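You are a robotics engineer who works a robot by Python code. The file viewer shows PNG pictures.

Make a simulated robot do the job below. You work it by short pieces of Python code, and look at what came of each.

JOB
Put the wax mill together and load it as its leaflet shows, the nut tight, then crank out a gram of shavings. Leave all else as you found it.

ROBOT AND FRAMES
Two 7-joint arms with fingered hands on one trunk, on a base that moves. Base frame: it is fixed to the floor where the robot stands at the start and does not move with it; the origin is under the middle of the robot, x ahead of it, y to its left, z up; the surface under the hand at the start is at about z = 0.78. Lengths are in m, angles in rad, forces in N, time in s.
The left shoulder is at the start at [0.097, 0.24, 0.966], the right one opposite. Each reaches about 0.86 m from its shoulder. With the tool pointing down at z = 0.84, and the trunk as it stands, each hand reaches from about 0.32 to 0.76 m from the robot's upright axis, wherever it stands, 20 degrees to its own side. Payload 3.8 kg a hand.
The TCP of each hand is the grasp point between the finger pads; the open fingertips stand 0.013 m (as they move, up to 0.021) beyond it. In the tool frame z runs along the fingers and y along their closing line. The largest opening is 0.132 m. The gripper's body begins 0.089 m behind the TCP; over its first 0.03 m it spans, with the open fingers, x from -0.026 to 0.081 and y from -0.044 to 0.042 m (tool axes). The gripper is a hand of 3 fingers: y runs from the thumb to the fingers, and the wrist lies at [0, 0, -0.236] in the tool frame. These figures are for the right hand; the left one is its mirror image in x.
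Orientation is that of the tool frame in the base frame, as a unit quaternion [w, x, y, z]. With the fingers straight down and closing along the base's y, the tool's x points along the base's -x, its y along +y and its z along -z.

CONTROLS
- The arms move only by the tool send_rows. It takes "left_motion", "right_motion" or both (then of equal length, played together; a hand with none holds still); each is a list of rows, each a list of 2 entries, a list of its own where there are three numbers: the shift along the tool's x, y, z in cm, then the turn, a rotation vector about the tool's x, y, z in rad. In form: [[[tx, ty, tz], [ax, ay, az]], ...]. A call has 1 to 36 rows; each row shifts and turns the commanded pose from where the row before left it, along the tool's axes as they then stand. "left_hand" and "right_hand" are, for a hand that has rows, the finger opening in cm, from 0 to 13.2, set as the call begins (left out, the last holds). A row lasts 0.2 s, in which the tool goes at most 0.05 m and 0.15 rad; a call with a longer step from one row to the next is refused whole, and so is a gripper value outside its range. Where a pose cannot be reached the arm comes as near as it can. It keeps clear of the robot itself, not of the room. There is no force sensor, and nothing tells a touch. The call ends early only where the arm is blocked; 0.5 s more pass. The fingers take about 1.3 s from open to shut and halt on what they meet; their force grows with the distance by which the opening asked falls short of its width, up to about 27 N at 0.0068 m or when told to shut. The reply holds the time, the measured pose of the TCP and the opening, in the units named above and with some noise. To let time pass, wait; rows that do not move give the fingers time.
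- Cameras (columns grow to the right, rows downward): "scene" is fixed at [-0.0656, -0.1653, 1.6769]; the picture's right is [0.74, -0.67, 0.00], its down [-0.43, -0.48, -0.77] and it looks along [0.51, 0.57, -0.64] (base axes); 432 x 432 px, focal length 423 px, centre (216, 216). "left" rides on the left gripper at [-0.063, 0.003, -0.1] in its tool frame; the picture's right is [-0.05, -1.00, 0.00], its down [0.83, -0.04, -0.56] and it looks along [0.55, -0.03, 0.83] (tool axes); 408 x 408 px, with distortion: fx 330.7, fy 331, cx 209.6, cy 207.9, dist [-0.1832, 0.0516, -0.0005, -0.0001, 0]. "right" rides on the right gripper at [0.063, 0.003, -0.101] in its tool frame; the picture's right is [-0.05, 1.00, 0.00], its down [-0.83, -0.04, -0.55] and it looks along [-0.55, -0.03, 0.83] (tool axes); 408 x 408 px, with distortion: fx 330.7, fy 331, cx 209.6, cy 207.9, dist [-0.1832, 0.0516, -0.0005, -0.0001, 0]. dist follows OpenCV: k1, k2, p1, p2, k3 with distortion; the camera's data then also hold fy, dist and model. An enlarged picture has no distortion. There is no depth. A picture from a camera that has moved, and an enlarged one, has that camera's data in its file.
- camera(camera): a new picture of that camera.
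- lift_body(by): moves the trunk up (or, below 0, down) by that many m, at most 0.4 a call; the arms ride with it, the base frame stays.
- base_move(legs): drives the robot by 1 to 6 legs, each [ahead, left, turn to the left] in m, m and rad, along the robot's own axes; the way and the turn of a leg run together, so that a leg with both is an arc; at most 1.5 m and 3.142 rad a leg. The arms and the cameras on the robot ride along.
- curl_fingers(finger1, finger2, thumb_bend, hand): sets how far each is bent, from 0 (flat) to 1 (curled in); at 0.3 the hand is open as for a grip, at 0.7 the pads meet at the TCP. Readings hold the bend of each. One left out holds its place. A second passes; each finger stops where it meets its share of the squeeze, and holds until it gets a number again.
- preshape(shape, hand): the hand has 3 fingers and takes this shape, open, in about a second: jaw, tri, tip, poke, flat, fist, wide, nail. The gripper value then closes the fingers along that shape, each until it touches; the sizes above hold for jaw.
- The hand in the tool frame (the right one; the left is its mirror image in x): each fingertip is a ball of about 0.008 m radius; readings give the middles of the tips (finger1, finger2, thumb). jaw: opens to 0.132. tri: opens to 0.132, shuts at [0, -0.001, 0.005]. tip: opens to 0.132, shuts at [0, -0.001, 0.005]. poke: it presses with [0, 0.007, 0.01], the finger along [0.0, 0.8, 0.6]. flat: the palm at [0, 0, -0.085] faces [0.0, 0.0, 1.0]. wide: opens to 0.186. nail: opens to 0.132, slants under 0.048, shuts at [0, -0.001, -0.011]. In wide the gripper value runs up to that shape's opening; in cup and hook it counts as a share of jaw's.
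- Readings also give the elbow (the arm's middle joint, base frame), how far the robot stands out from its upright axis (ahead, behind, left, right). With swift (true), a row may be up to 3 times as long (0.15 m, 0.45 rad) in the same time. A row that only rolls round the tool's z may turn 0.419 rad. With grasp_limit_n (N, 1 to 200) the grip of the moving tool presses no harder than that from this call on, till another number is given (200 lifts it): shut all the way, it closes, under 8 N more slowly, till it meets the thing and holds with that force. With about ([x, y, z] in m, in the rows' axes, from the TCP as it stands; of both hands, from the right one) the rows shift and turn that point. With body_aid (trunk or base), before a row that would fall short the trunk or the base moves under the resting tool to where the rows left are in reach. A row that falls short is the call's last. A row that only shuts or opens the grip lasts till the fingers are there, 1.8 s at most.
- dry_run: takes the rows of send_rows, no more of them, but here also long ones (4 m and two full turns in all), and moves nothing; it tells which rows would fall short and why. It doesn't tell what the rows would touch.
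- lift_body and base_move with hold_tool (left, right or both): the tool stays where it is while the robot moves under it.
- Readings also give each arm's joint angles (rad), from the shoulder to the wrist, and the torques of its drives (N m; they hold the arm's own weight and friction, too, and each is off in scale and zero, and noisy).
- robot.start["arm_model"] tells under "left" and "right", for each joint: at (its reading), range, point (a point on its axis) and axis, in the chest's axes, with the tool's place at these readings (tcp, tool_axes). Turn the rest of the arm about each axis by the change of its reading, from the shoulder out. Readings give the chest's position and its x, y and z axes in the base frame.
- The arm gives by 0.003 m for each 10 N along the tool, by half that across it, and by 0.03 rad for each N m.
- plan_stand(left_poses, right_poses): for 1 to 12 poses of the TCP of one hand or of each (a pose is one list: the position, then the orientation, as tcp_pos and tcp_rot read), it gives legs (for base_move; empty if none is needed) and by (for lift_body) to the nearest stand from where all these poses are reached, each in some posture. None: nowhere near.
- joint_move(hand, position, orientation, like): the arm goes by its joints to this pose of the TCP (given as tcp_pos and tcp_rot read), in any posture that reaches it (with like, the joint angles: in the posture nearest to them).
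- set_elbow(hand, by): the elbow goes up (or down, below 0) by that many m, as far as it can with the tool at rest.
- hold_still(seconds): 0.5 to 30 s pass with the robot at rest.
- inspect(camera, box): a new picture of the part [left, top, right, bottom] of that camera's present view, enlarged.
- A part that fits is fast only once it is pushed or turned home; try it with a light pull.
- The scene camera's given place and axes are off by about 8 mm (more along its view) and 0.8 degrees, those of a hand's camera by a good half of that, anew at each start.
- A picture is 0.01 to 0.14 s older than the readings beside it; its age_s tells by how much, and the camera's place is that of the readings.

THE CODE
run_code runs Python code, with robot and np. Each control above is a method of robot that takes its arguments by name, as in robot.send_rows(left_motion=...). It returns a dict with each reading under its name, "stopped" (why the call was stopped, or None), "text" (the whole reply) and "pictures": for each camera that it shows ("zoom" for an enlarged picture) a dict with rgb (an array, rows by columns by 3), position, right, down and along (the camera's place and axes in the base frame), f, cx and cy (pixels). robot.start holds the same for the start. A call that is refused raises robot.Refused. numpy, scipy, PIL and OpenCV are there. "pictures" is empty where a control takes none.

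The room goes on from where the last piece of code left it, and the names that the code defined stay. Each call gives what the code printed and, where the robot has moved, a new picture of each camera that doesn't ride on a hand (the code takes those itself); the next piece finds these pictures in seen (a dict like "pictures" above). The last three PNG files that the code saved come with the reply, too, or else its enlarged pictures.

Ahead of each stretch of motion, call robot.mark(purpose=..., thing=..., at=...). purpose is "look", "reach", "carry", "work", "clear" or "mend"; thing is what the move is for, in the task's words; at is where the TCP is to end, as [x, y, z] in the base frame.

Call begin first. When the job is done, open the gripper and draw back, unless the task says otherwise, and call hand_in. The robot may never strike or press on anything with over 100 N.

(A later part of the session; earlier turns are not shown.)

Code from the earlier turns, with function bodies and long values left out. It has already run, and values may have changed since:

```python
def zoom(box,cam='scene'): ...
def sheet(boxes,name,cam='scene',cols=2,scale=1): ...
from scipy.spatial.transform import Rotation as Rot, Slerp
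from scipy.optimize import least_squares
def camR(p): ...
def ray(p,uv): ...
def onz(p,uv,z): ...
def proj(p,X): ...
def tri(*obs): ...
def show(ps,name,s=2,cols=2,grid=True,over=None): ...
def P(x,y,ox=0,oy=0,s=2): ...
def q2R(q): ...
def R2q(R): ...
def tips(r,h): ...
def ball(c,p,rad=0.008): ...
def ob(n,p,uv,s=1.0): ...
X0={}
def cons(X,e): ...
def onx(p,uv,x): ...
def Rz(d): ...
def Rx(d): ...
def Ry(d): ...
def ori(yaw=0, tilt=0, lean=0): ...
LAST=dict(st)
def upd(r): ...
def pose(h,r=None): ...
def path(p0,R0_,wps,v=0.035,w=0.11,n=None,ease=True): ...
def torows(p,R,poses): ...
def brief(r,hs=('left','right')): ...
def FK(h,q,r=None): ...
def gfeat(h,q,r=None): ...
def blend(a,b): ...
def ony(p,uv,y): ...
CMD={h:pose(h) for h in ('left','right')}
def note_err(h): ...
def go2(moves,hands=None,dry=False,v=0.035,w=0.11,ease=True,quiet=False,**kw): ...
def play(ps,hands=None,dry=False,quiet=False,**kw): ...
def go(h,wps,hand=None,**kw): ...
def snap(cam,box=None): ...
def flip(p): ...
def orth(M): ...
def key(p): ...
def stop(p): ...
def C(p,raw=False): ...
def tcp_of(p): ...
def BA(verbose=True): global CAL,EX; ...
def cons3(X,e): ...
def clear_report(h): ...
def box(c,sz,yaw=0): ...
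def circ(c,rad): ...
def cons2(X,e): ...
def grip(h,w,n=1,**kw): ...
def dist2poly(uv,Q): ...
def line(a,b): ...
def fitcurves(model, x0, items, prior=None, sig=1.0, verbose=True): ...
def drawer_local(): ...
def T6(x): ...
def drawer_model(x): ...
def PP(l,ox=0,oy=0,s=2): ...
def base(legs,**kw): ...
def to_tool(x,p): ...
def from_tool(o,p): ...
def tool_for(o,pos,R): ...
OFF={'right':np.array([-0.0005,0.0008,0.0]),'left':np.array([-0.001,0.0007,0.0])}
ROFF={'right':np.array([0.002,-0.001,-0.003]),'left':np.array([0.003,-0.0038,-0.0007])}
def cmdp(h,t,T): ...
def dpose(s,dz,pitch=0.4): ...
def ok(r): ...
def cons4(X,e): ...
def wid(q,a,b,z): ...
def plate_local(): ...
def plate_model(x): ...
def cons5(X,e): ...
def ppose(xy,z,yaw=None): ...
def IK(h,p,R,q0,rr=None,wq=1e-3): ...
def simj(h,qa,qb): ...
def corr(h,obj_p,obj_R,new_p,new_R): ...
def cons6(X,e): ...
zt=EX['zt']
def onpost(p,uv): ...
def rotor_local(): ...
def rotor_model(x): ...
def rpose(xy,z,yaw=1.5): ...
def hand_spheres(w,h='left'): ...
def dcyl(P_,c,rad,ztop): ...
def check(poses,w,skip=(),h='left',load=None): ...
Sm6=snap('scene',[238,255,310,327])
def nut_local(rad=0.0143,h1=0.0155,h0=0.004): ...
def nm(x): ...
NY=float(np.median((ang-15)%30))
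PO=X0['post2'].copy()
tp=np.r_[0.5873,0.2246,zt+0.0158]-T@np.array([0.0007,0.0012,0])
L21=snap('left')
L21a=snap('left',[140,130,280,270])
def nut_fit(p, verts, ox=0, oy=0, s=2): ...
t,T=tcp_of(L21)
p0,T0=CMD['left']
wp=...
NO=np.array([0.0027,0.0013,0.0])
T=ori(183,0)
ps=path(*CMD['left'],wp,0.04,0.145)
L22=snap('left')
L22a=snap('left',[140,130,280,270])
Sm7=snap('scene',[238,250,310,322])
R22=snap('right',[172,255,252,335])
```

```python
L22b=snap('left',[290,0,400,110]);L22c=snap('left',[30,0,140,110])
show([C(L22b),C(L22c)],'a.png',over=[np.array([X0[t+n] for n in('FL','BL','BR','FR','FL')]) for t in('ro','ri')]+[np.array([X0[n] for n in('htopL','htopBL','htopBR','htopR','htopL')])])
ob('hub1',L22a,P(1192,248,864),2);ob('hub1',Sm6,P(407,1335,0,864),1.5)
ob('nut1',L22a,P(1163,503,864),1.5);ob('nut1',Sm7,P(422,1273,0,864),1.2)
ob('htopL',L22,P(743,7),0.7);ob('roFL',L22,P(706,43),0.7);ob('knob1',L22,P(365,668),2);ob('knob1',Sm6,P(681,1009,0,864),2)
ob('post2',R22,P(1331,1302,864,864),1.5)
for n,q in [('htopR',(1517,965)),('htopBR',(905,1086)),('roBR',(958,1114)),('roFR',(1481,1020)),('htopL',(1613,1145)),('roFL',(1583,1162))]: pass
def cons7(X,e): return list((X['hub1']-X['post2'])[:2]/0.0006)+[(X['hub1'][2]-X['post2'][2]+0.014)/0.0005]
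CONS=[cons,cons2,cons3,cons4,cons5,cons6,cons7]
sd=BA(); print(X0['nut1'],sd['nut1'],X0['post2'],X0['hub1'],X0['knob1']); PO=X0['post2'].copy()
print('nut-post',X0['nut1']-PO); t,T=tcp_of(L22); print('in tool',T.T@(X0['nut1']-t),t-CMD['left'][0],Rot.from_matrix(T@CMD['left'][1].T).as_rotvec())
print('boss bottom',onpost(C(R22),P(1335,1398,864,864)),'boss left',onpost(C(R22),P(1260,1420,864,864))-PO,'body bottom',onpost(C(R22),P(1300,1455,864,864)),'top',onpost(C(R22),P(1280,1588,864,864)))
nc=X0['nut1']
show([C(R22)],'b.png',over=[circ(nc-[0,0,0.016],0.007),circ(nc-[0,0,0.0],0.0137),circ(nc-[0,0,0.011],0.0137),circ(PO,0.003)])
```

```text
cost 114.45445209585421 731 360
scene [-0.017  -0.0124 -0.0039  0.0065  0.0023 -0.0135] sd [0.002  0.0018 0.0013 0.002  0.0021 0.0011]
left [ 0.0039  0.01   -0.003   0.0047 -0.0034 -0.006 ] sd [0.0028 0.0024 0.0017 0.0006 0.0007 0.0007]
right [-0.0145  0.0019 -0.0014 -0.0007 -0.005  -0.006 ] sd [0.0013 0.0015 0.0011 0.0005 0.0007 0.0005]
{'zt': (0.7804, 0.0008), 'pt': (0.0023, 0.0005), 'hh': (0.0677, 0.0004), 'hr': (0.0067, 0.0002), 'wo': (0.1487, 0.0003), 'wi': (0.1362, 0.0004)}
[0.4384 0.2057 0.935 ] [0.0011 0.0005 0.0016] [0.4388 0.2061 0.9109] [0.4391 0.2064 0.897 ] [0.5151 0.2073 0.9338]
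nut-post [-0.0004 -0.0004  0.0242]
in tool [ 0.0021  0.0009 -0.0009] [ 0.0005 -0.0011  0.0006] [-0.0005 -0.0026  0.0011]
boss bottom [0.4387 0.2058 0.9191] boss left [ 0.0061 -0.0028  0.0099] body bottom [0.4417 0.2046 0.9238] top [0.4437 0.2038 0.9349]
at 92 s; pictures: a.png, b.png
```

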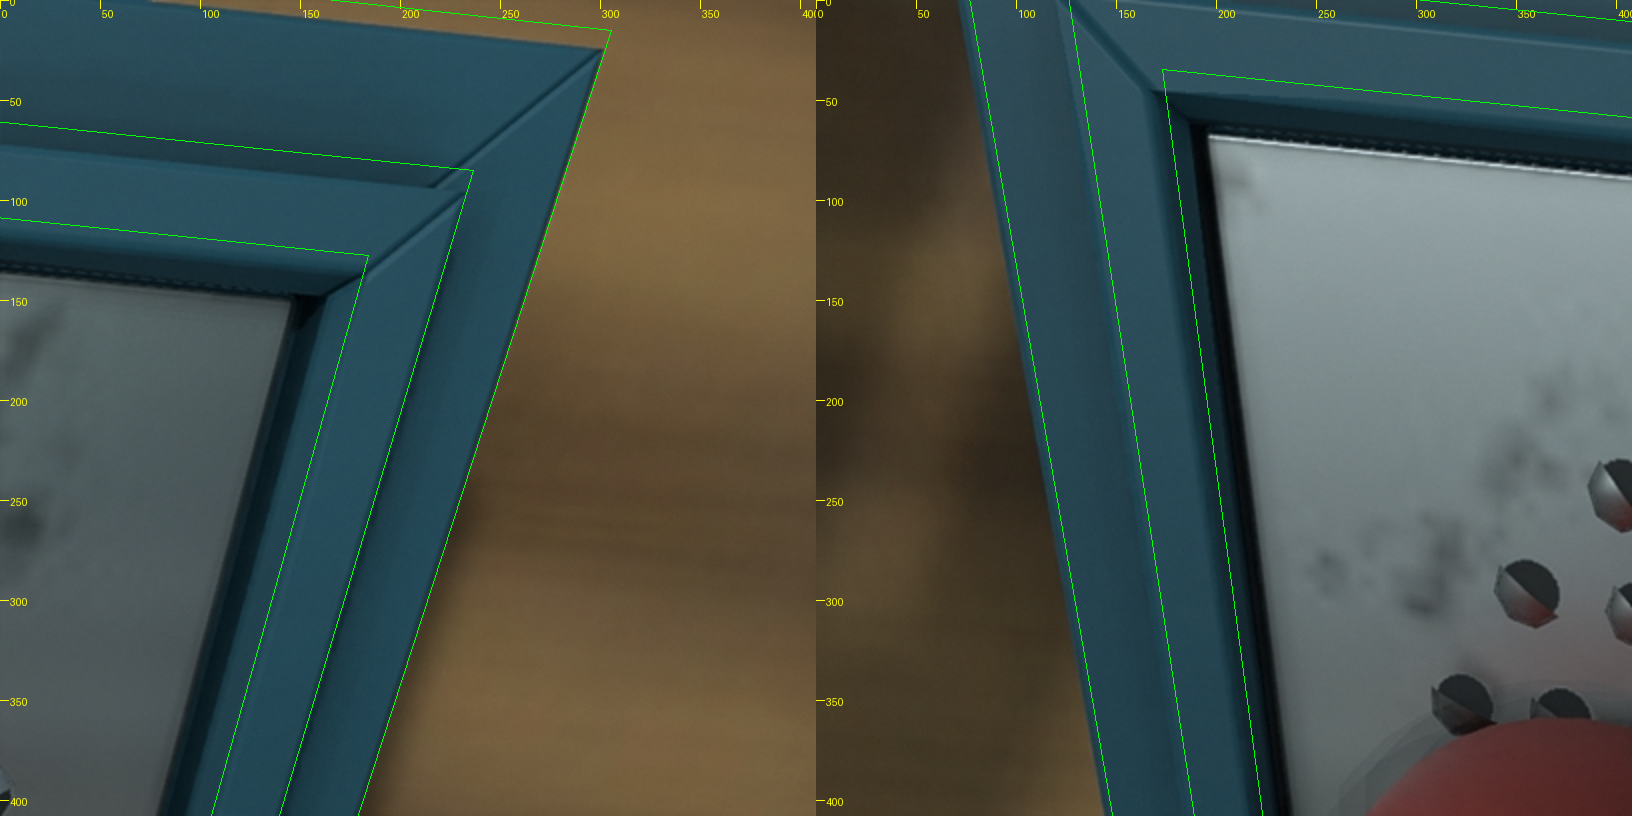

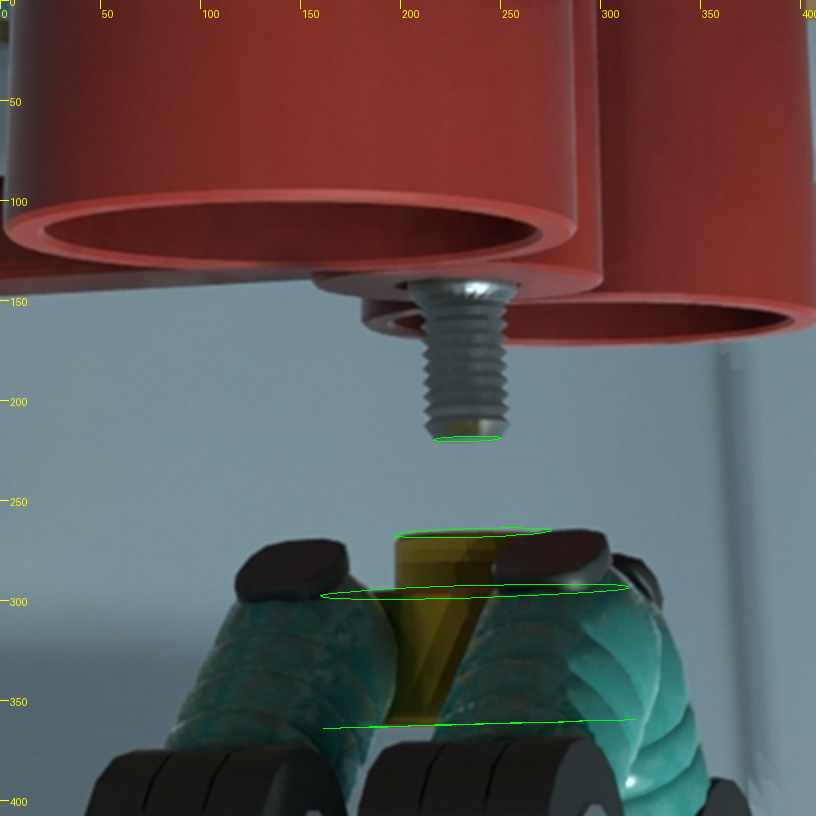

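```python
robot.mark(purpose='work',thing='nut',at=[PO[0],PO[1],0.9135])
p0,T0=CMD['left']; p0=p0+np.array([0.0004,0.0004,0]); Z0=p0[2]
r=play({'left':[(p0-[0,0,d],T0) for d in (0.004,0.008,0.0105,0.012)]}); print(LAST['left_fingertips'])
L23a=snap('left',[140,130,280,270]);R23=snap('right',[172,255,252,335])
show([L23a,R23],'a.png')
```

```text
t 93.1 stopped None
  left [0.4368 0.208  0.9212] z [ 0.0021 -0.0019 -1.    ] x [0.9986 0.052  0.0019] w 0.0196 el [0.2965, 0.4731, 1.1293] 
    q [2.599, 1.34, -1.553, 1.972, -1.089, 1.616, 2.793] tau [12.01, 0.38, 5.55, -3.45, 0.12, -0.08, -0.04]
    err [ 0.0007  0.     -0.0003 -0.0009 -0.0021 -0.0004] tau resid [ 0.5  0.  -0.3 -0.7  0.1 -0.1 -0. ]
[[-0.0117, 0.015, 0.0053], [0.0117, 0.0184, 0.0048], [-0.0004, -0.018, 0.0028]]
at 93 s; pictures: scene, a.png
```

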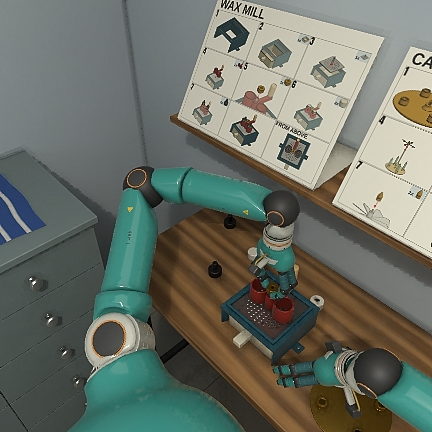

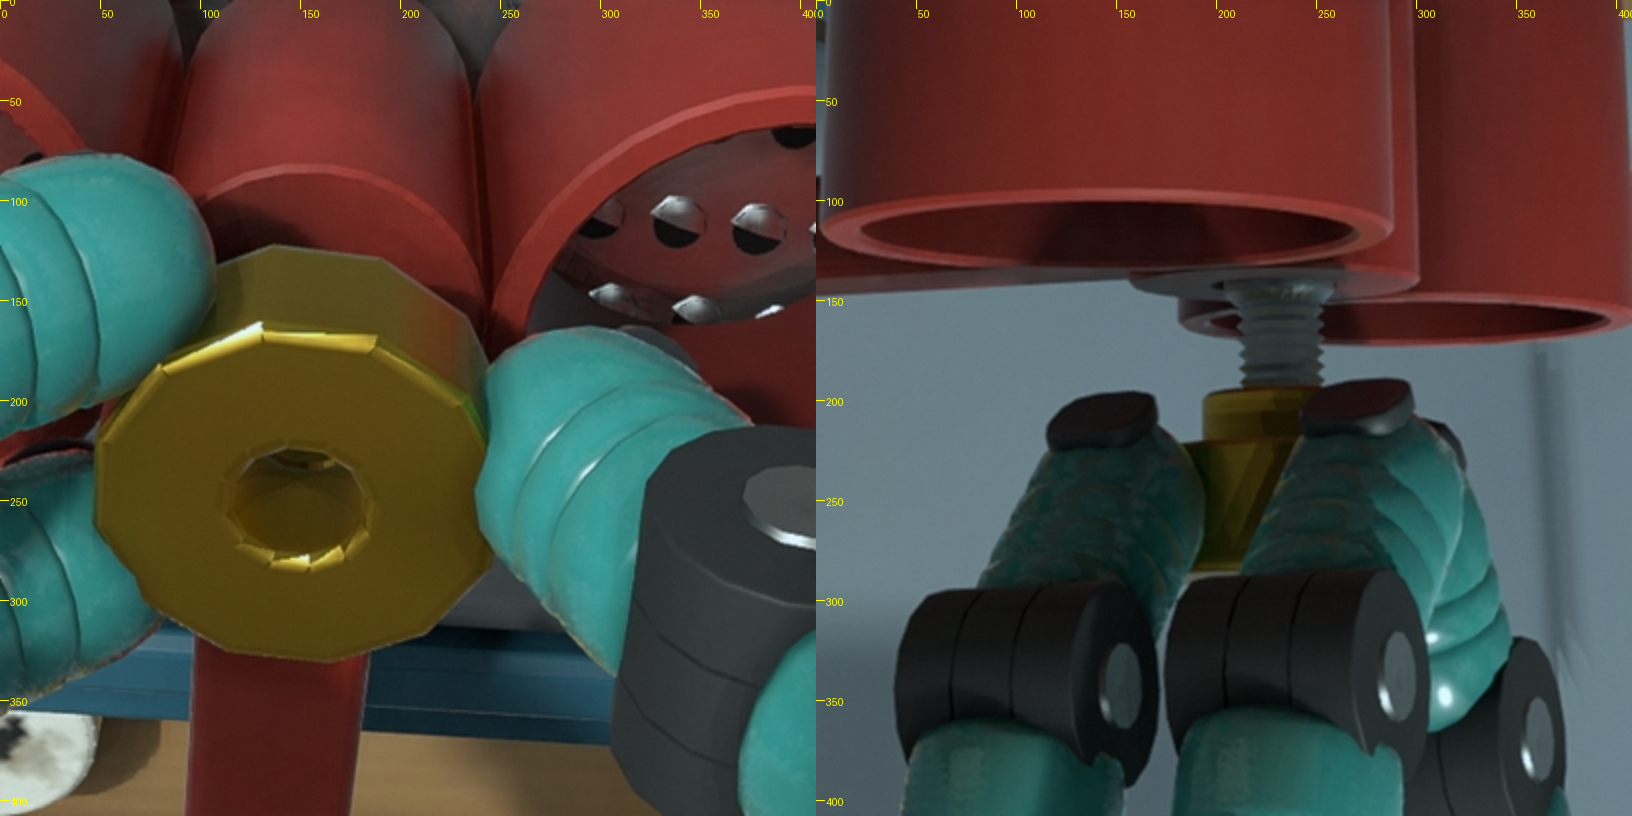

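```python
p1,T0=CMD['left']
r=play({'left':[(p1-[0,0,d],T0) for d in (0.0015,0.003)]}); print(LAST['left_fingertips'])
L24a=snap('left',[140,130,280,270]);R24=snap('right',[172,255,252,335])
show([L24a,R24],'a.png')
```

```text
t 94.0 stopped None
  left [0.4369 0.2085 0.9184] z [ 0.0041 -0.0019 -1.    ] x [0.9985 0.054  0.0039] w 0.0195 el [0.2967, 0.4706, 1.1278] 
    q [2.594, 1.342, -1.555, 1.977, -1.093, 1.609, 2.794] tau [12.23, -0.17, 6.04, -3.22, 0.02, -0.1, -0.03]
    err [ 0.0008  0.0005 -0.0001 -0.0009 -0.004   0.0016] tau resid [ 0.7 -0.5  0.1 -0.5  0.  -0.1 -0. ]
[[-0.0117, 0.015, 0.0053], [0.0117, 0.0184, 0.0048], [-0.0004, -0.018, 0.0028]]
at 94 s; pictures: scene, a.png
```

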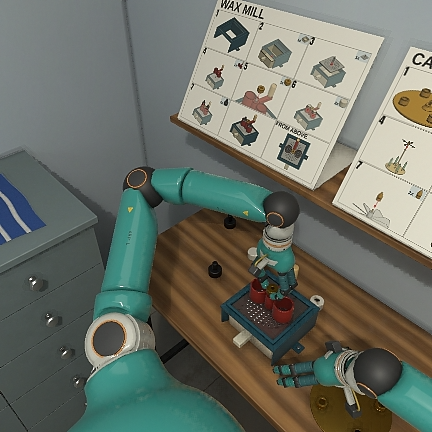

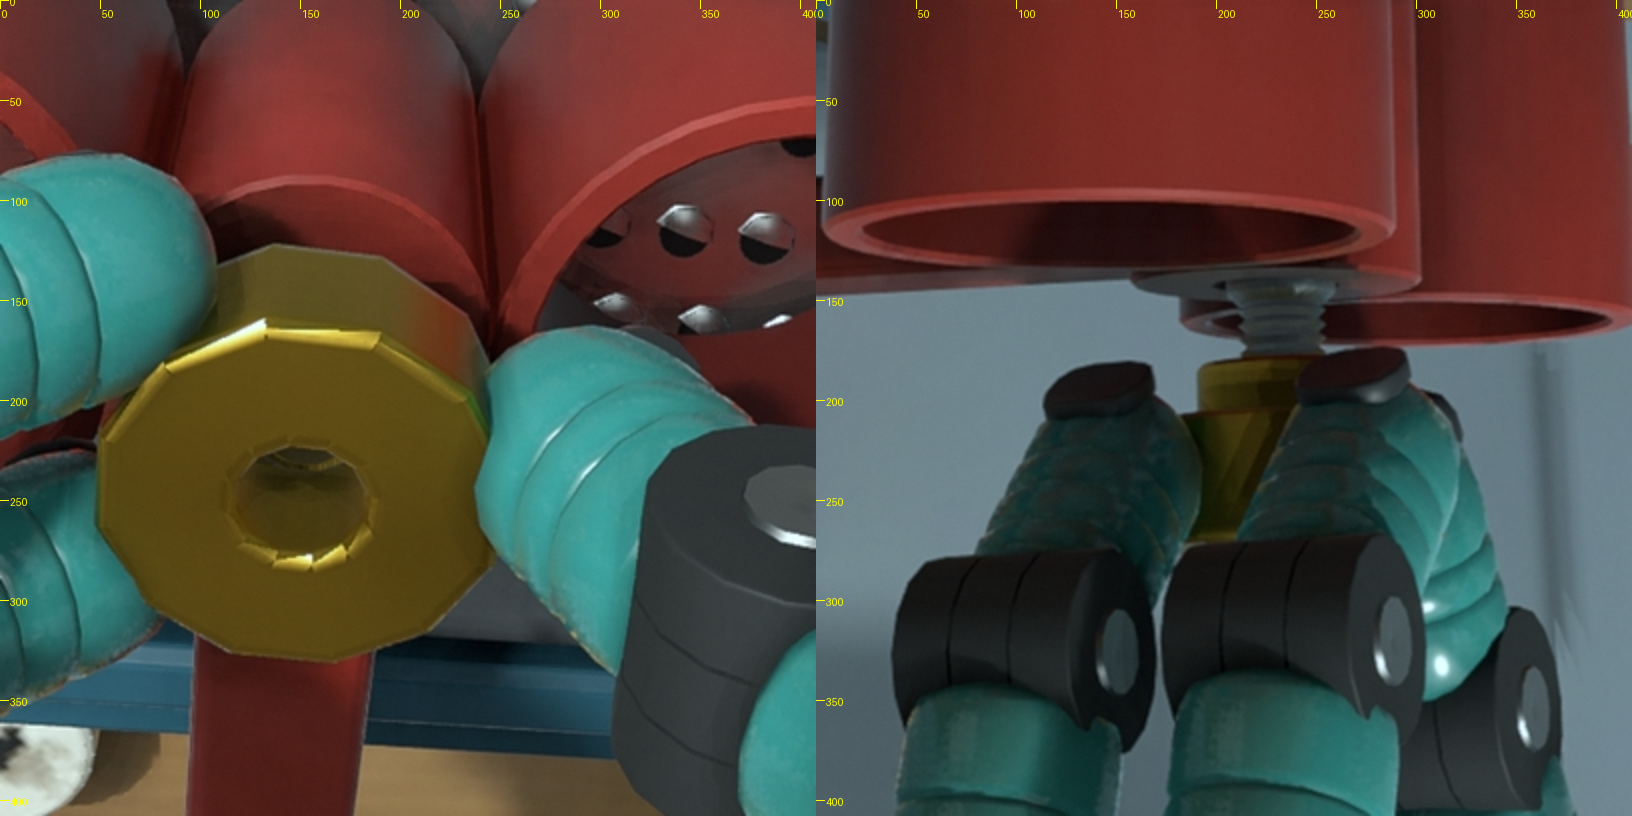

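```python
def roll(h,angs,dzs,ab,hand=None,quiet=False,**kw):
    rows=[[[0,0,float(d*100)],[0,0,float(a)]] for a,d in zip(angs,dzs)]
    a={h+'_motion':rows,'about':[float(v) for v in ab]}
    if hand is not None: a[h+'_hand']=hand
    try: r=robot.send_rows(**a,**kw)
    except robot.Refused as ex:
        print('refused:',ex); r=robot.send_rows(**a,swift=True,**kw)
    upd(r); p,T=CMD[h]; ab=np.array(ab)
    for an,d in zip(angs,dzs):
        c=p+T@ab+T[:,2]*d; T=T@Rot.from_rotvec([0,0,an]).as_matrix(); p=c-T@ab
    CMD[h]=(p,T)
    if r['stopped'] or np.linalg.norm(pose(h)[0]-p)>0.008 or Rot.from_matrix(pose(h)[1].T@T).magnitude()>0.08: print(r['text']); CMD[h]=pose(h)
    if not quiet: brief(r,(h,)); print('   err',note_err(h),'tips',LAST[h+'_fingertips'])
    return r
def prof(total,mx=0.40):
    n=int(np.ceil(abs(total)/mx+1.0)); w=np.ones(n); w[0]=w[-1]=0.5; return w/w.sum()*total
AB=[0.0018,0.0012,0]
an=prof(5.65,0.33); dz=an/an.sum()*0.0018; dz[:2]+=0.0006
r=roll('left',an,dz,AB)
L25=snap('left');L25a=snap('left',[140,130,280,270]);R25=snap('right',[172,255,252,335]);Sm8=snap('scene',[238,250,310,322])
show([L25,L25a,R25,Sm8],'a.png')
```

```text
t 98.5 stopped None
  left [0.4344 0.2069 0.9165] z [ 0.0013 -0.0038 -1.    ] x [ 0.7771  0.6294 -0.0013] w 0.0205 el [0.3274, 0.4721, 1.0614] 
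    q [2.208, 1.276, -1.047, 1.974, -1.204, 1.838, -2.754] tau [10.86, 1.65, 4.59, -2.86, -0.21, 0.3, -0.07]
   err [-0.0015  0.0002  0.001  -0.0028 -0.0013 -0.0047] tips [[-0.0124, 0.0136, 0.0043], [0.0116, 0.0169, 0.0041], [0.0001, -0.0165, 0.0035]]
at 98 s; pictures: scene, a.png
```

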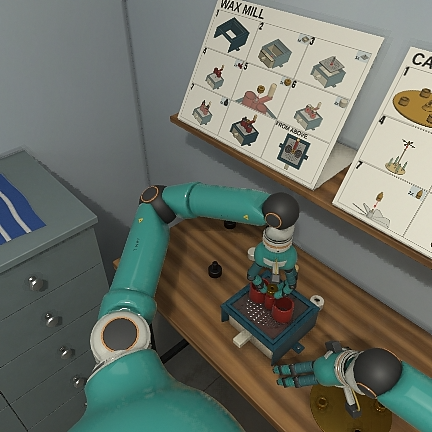

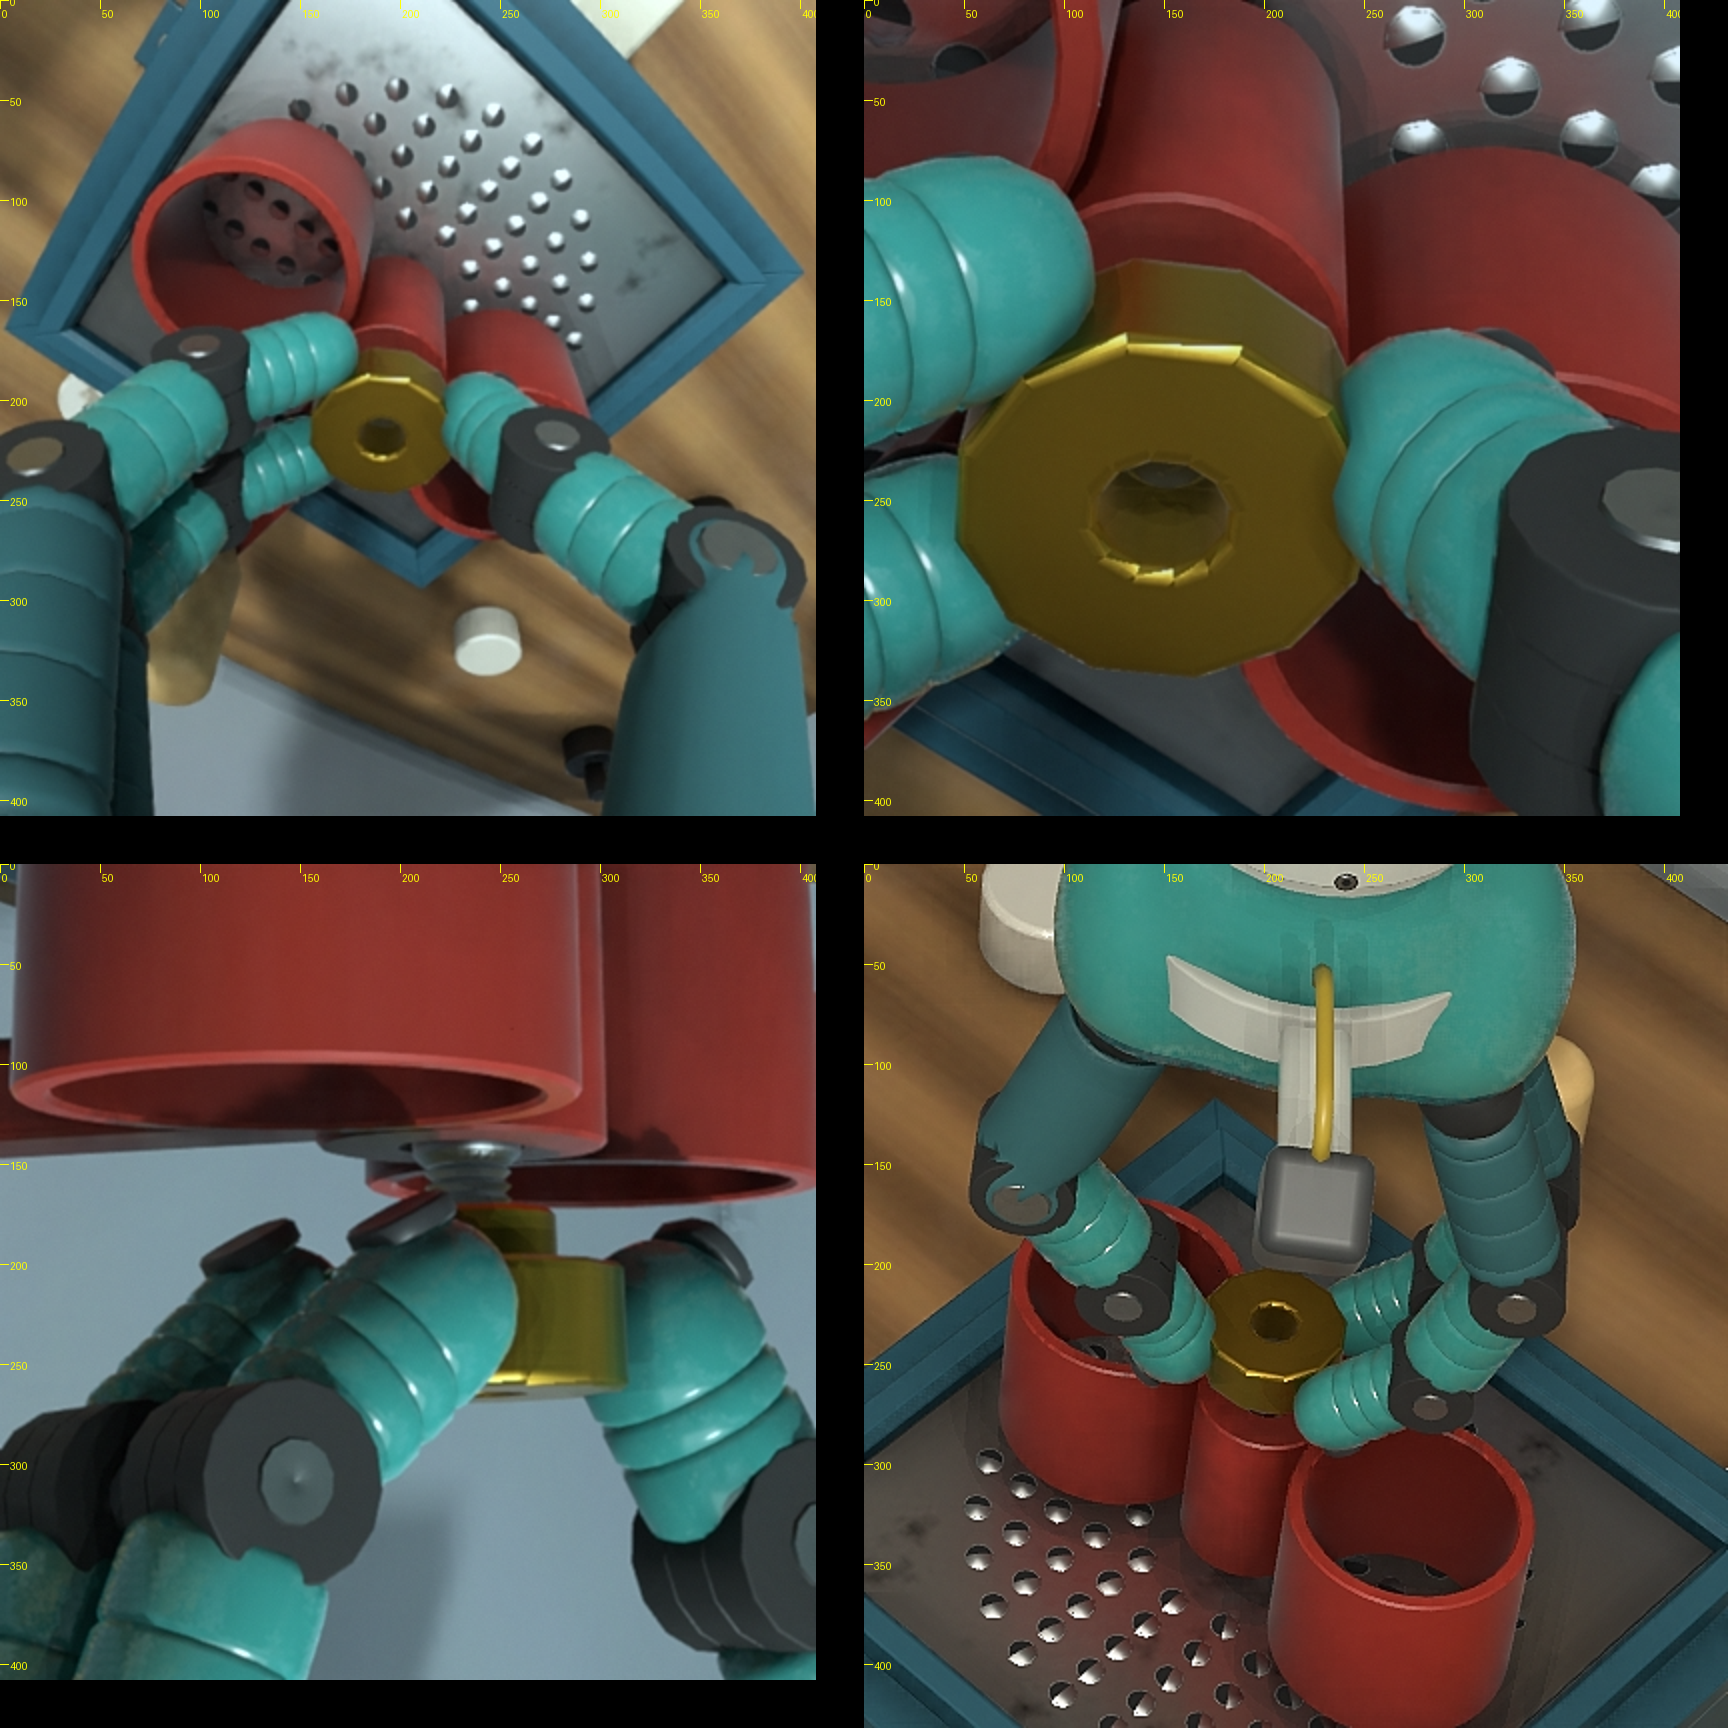

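```python
def nutz(p,bottom_y): return onpost(C(p),P(480,bottom_y,0,0))[2]
print('bottom',nutz(R25,339),'hub top',nutz(R25,281),'shoulder',nutz(R25,297), 'before',nutz(R24,356),nutz(R24,283))
def regrip(z,back=5.65,op=3.6):
    r=play({'left':[CMD['left']]},{'left':op},quiet=True)
    an=prof(-back,0.41); dz=-an/an.sum()*(z-CMD['left'][0][2])
    r=roll('left',an,dz,AB,quiet=True)
    return r
r=regrip(0.9192)
R26=snap('right',[172,255,252,335]);L26a=snap('left',[140,130,280,270]); brief(r,('left',)); print(note_err('left'))
t,T=tcp_of(L26a); print('post in tool',T.T@(PO-t))
show([L26a,R26],'a.png')
```

```text
bottom 0.9019318516221373 hub top 0.8967401229708862 shoulder 0.8981786476992708 before 0.9034367308769382 0.896923104892785
t 103.0 stopped None
  left [0.4354 0.2087 0.9196] z [ 0.0002 -0.006  -1.    ] x [ 0.9984  0.056  -0.0002] w 0.0365 el [0.2925, 0.4697, 1.1434] 
    q [2.663, 1.339, -1.646, 1.972, -1.07, 1.574, 2.777] tau [12.46, -0.52, 5.54, -4.02, 0.14, -0.13, 0.02]
[-0.0007  0.0007  0.0004 -0.005  -0.0002  0.0036]
post in tool [0.0026 0.002  0.0084]
at 103 s; pictures: scene, a.png
```

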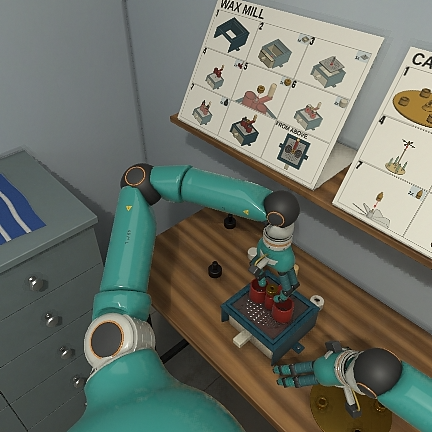

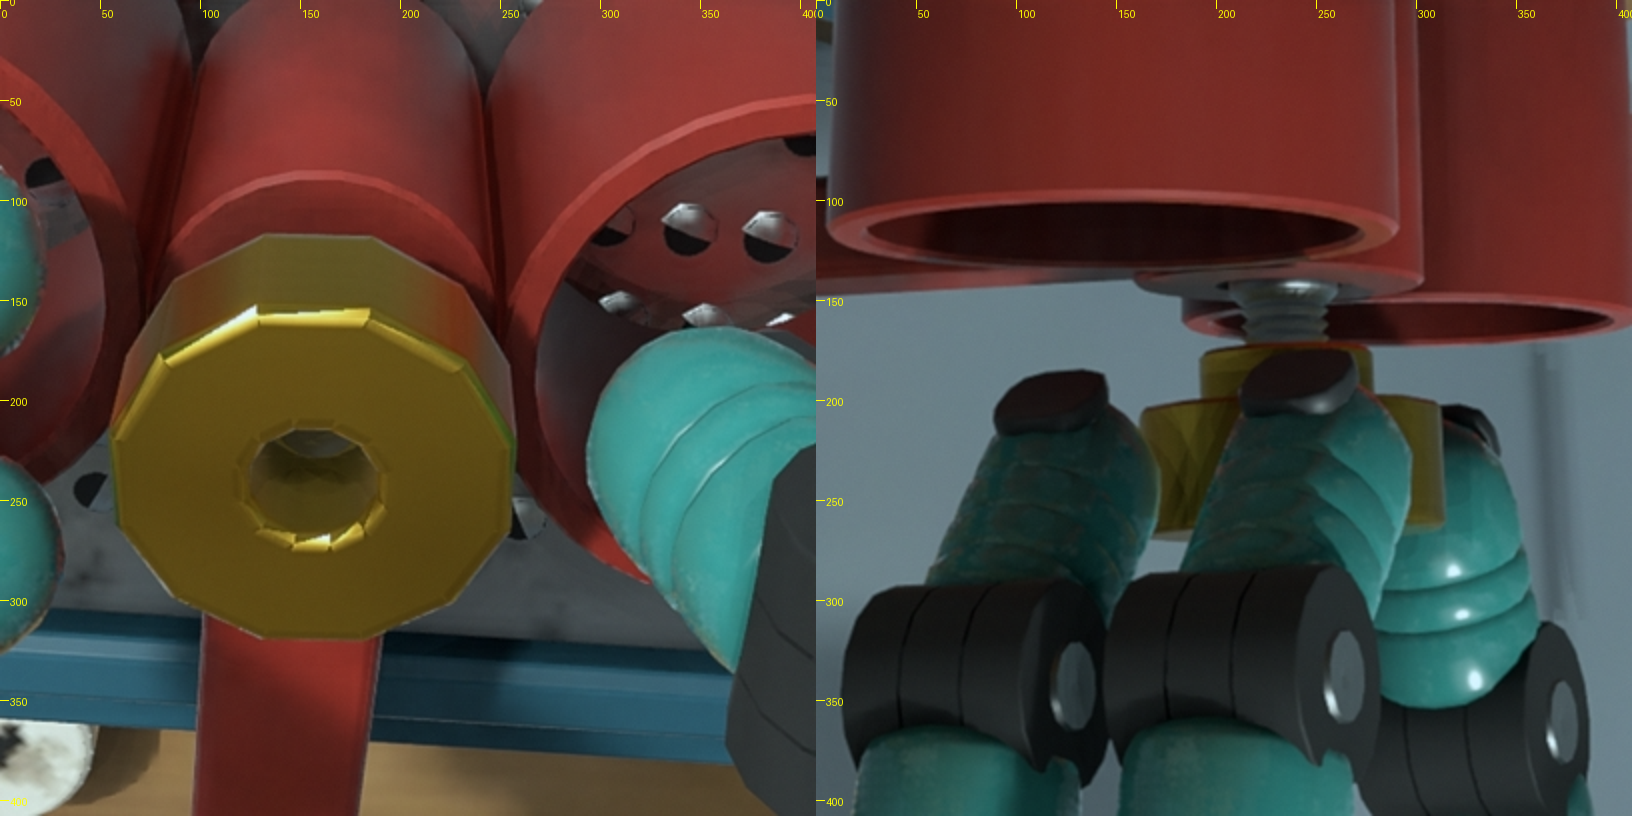

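```python
def stroke(total=5.65,dzt=0.0014,mx=0.40):
    r=grip('left',0.0,quiet=True)
    an=prof(total,mx); dz=an/an.sum()*dzt
    return roll('left',an,dz,AB)
r=stroke()
R27=snap('right',[172,255,252,335]);L27a=snap('left',[140,130,280,270])
if abs(LAST['left_joint torques'][6])<0.15 and not r['stopped']:
    r=regrip(0.9181); r=stroke()
R28=snap('right',[172,255,252,335]);L28a=snap('left',[140,130,280,270])
show([L27a,R27,L28a,R28],'a.png')
```

```text
t 108.0 stopped None
  left [0.4367 0.2064 0.919 ] z [ 0.0027 -0.0075 -1.    ] x [ 0.7726  0.6348 -0.0027] w 0.0182 el [0.3282, 0.4726, 1.0629] 
    q [2.185, 1.269, -1.025, 1.974, -1.211, 1.843, -2.744] tau [13.18, 1.49, 5.44, -2.65, 0.25, -0.02, 0.03]
   err [ 0.0008 -0.0003  0.0012 -0.0065 -0.0027  0.0023] tips [[-0.0124, 0.0134, 0.0051], [0.0122, 0.0186, 0.0053], [-0.0002, -0.0178, 0.0041]]
t 117.8 stopped None
  left [0.4364 0.2066 0.9176] z [ 0.0013 -0.0038 -1.    ] x [ 0.7726  0.6348 -0.0013] w 0.0186 el [0.3265, 0.4725, 1.0605] 
    q [2.204, 1.272, -1.038, 1.97, -1.206, 1.843, -2.747] tau [14.59, 1.85, 6.15, -2.68, 0.09, -0.12, -0.04]
   err [ 0.0005 -0.0001  0.0009 -0.0028 -0.0013  0.0023] tips [[-0.0124, 0.0141, 0.0049], [0.0123, 0.0172, 0.0048], [-0.0002, -0.0183, 0.0041]]
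at 118 s; pictures: scene, a.png
```

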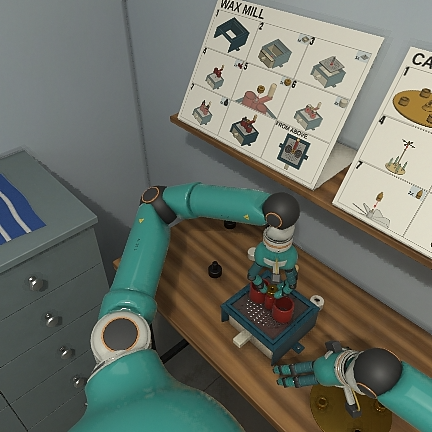

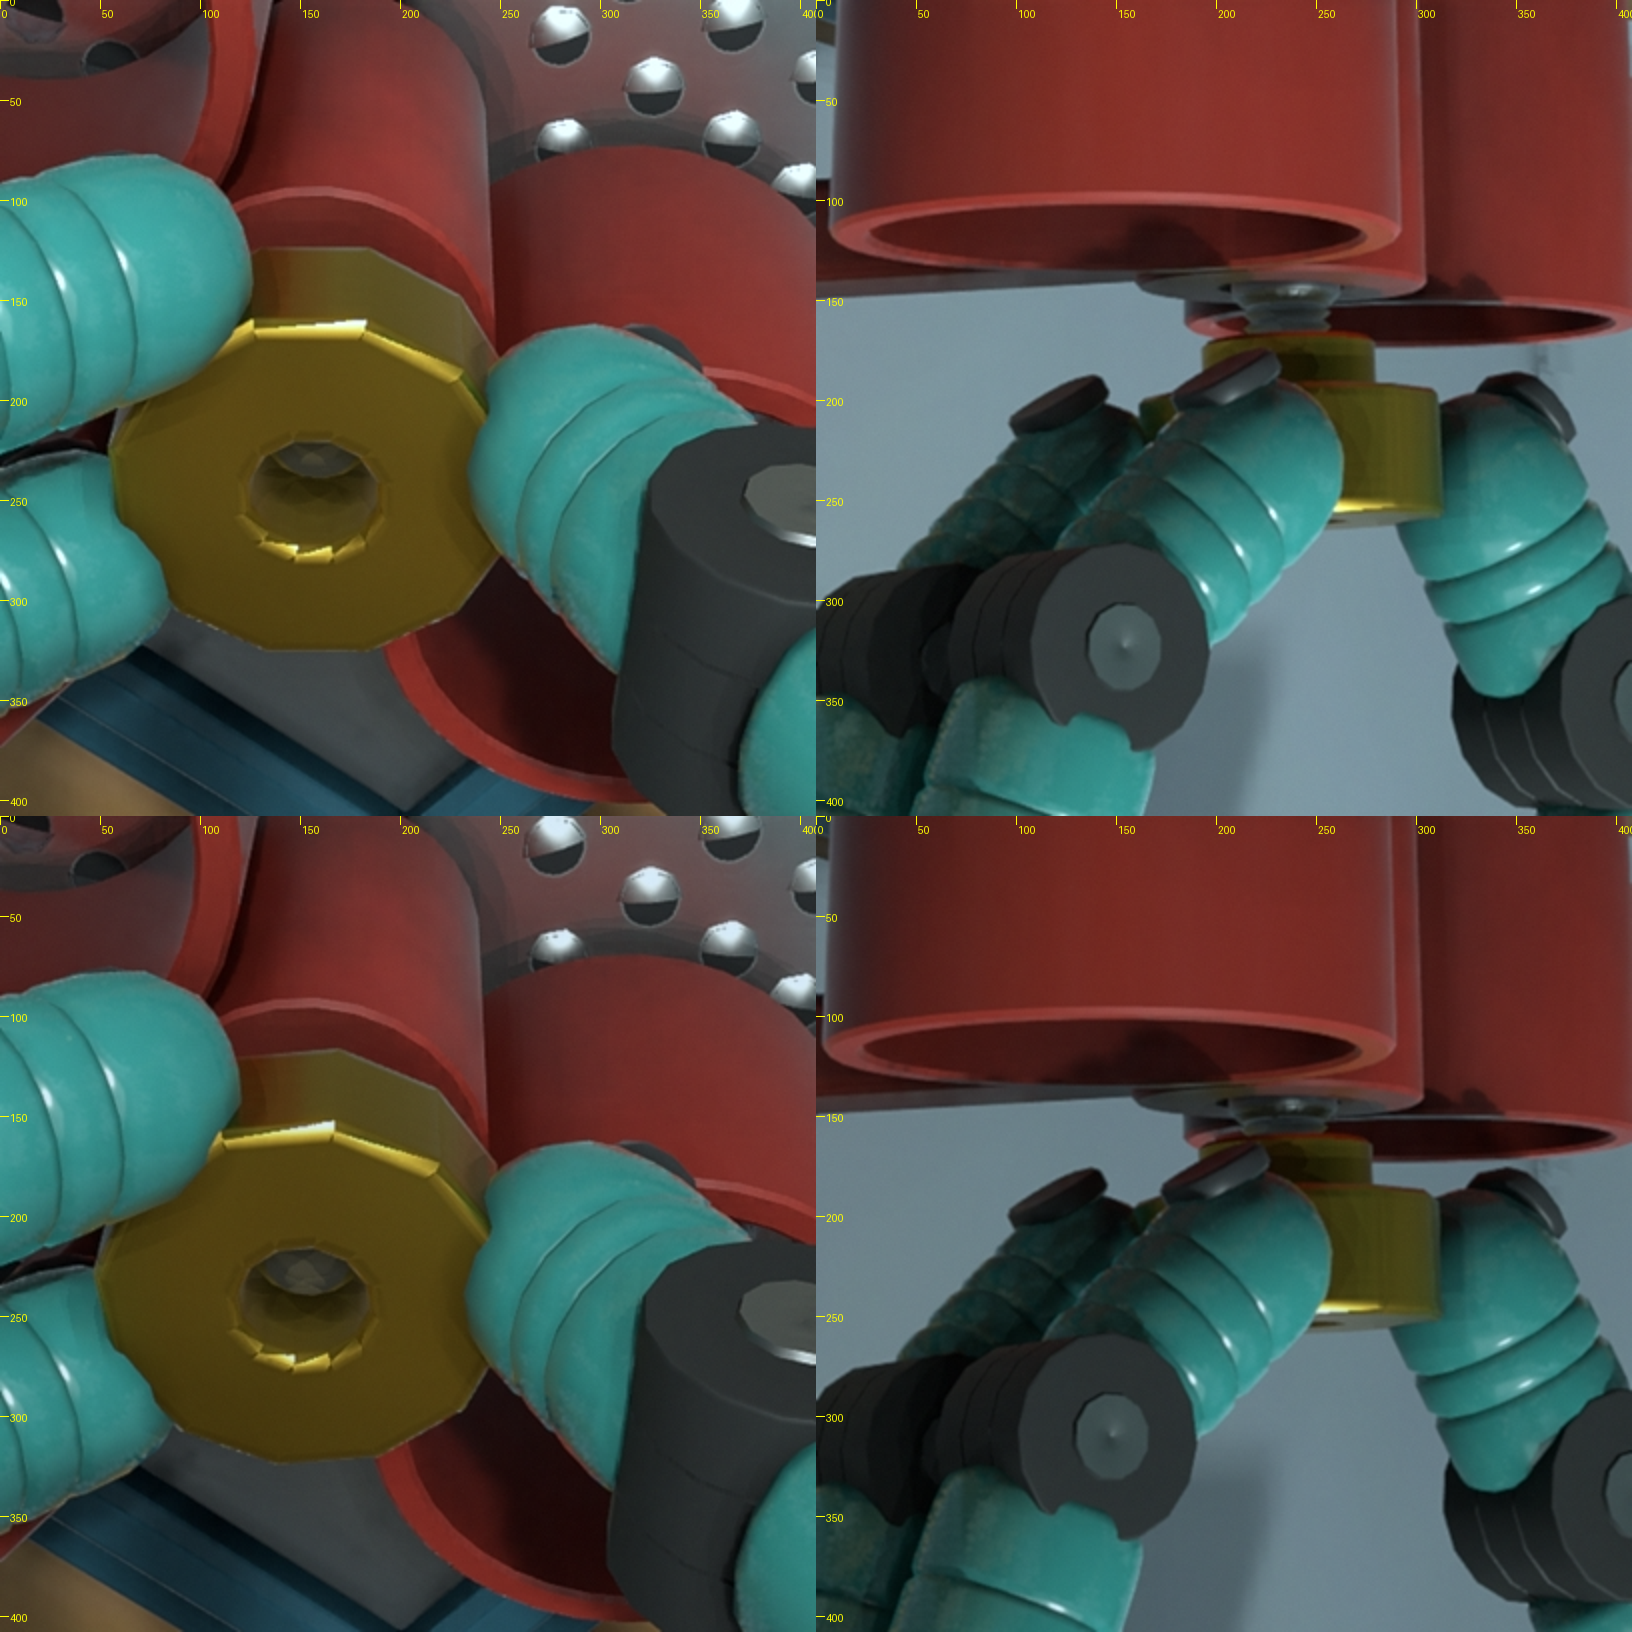

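```python
r=regrip(0.9152); r=stroke(dzt=0.0012)
R29=snap('right',[172,255,252,335]);L29a=snap('left',[140,130,280,270])
show([L29a,R29],'a.png')
```

```text
t 128.5 stopped None
  left [0.4369 0.2063 0.9136] z [ 0.0026 -0.0012 -1.    ] x [0.7743 0.6329 0.0012] w 0.0176 el [0.329, 0.4696, 1.0613] 
    q [2.194, 1.271, -1.038, 1.976, -1.213, 1.84, -2.745] tau [13.68, 2.59, 6.75, -2.62, 0.16, -0.03, -0.04]
   err [ 0.001  -0.0004 -0.0004 -0.0002 -0.0026 -0.0003] tips [[-0.0117, 0.0145, 0.0048], [0.0123, 0.0173, 0.0048], [0.0, -0.0168, 0.0033]]
at 128 s; pictures: scene, a.png
```

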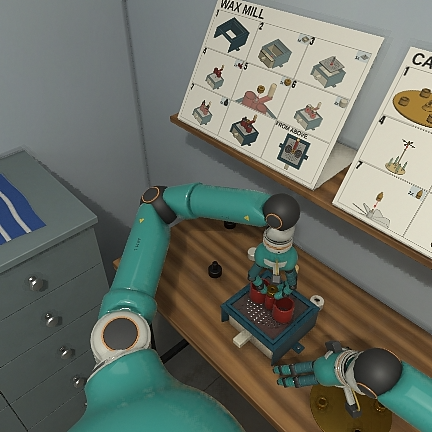

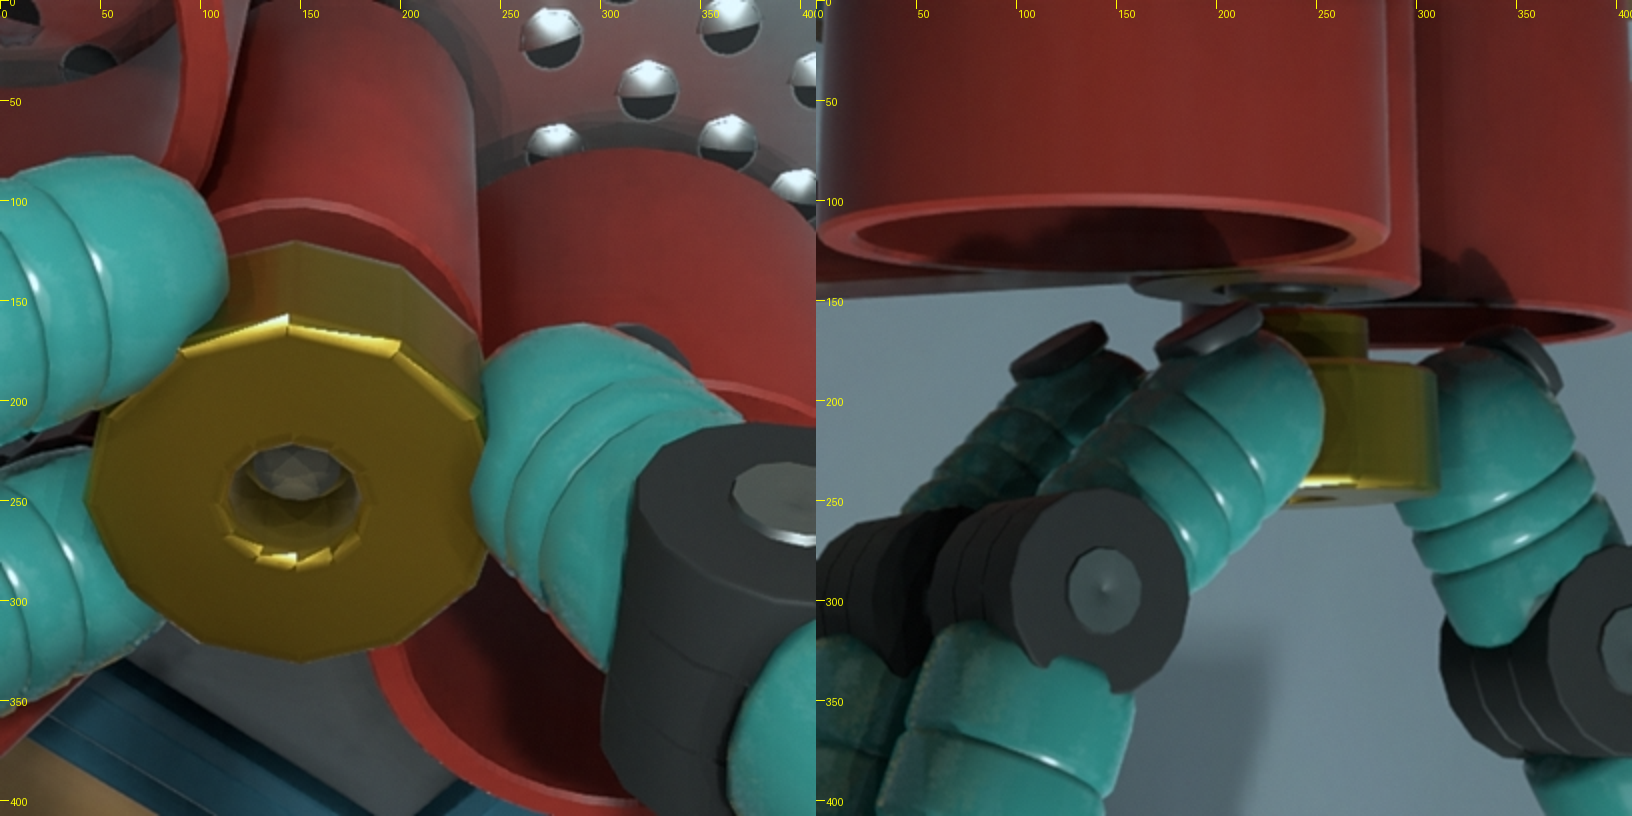

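```python
import inspect as _i
print(CMD['left'], LAST['left_joint torques'], LAST.keys())
a=snap('left',[140,130,280,270]); b=snap('right',[172,255,252,335])
show([a,b],'a.png',s=2,cols=2)
```

```text
(array([0.4359, 0.2067, 0.914 ]), array([[ 0.7741,  0.6331,  0.    ],
       [ 0.6331, -0.7741, -0.001 ],
       [-0.0006,  0.0008, -1.    ]])) [13.68, 2.59, 6.75, -2.62, 0.16, -0.03, -0.04] dict_keys(['stopped', 'text', 'time', 'left_tcp_pos', 'left_tcp_rot', 'left_grip_width', 'left_shape', 'left_bend', 'left_fingertips', 'left_joint angles', 'left_joint torques', 'left_elbow', 'right_tcp_pos', 'right_tcp_rot', 'right_grip_width', 'right_shape', 'right_bend', 'right_fingertips', 'right_joint angles', 'right_joint torques', 'right_elbow', 'trunk travel left (down, up)', 'robot x, y, heading', 'stands out', 'chest position', 'chest axes', 'pictures', 'arm_model', "right joints allow a turn about the tool's z of", 'taken', '6.00 times; it has an f, cx and cy of its own', '3.93 times; it has an f, cx and cy of its own', '3.22 times; it has an f, cx and cy of its own', '2.03 times; it has an f, cx and cy of its own', '2.14 times; it has an f, cx and cy of its own', '1.87 times; it has an f, cx and cy of its own', 'stopped in row 8 (right hand)', '2.88 times; it has an f, cx and cy of its own', '2.37 times; it has an f, cx and cy of its own', '1.72 times; it has an f, cx and cy of its own', '1.75 times; it has an f, cx and cy of its own', 'stopped in row 4 (right hand)', "left joints allow a turn about the tool's z of", 'left hand out of reach, approached as far as the arm can'])
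at 128 s; pictures: a.png
```

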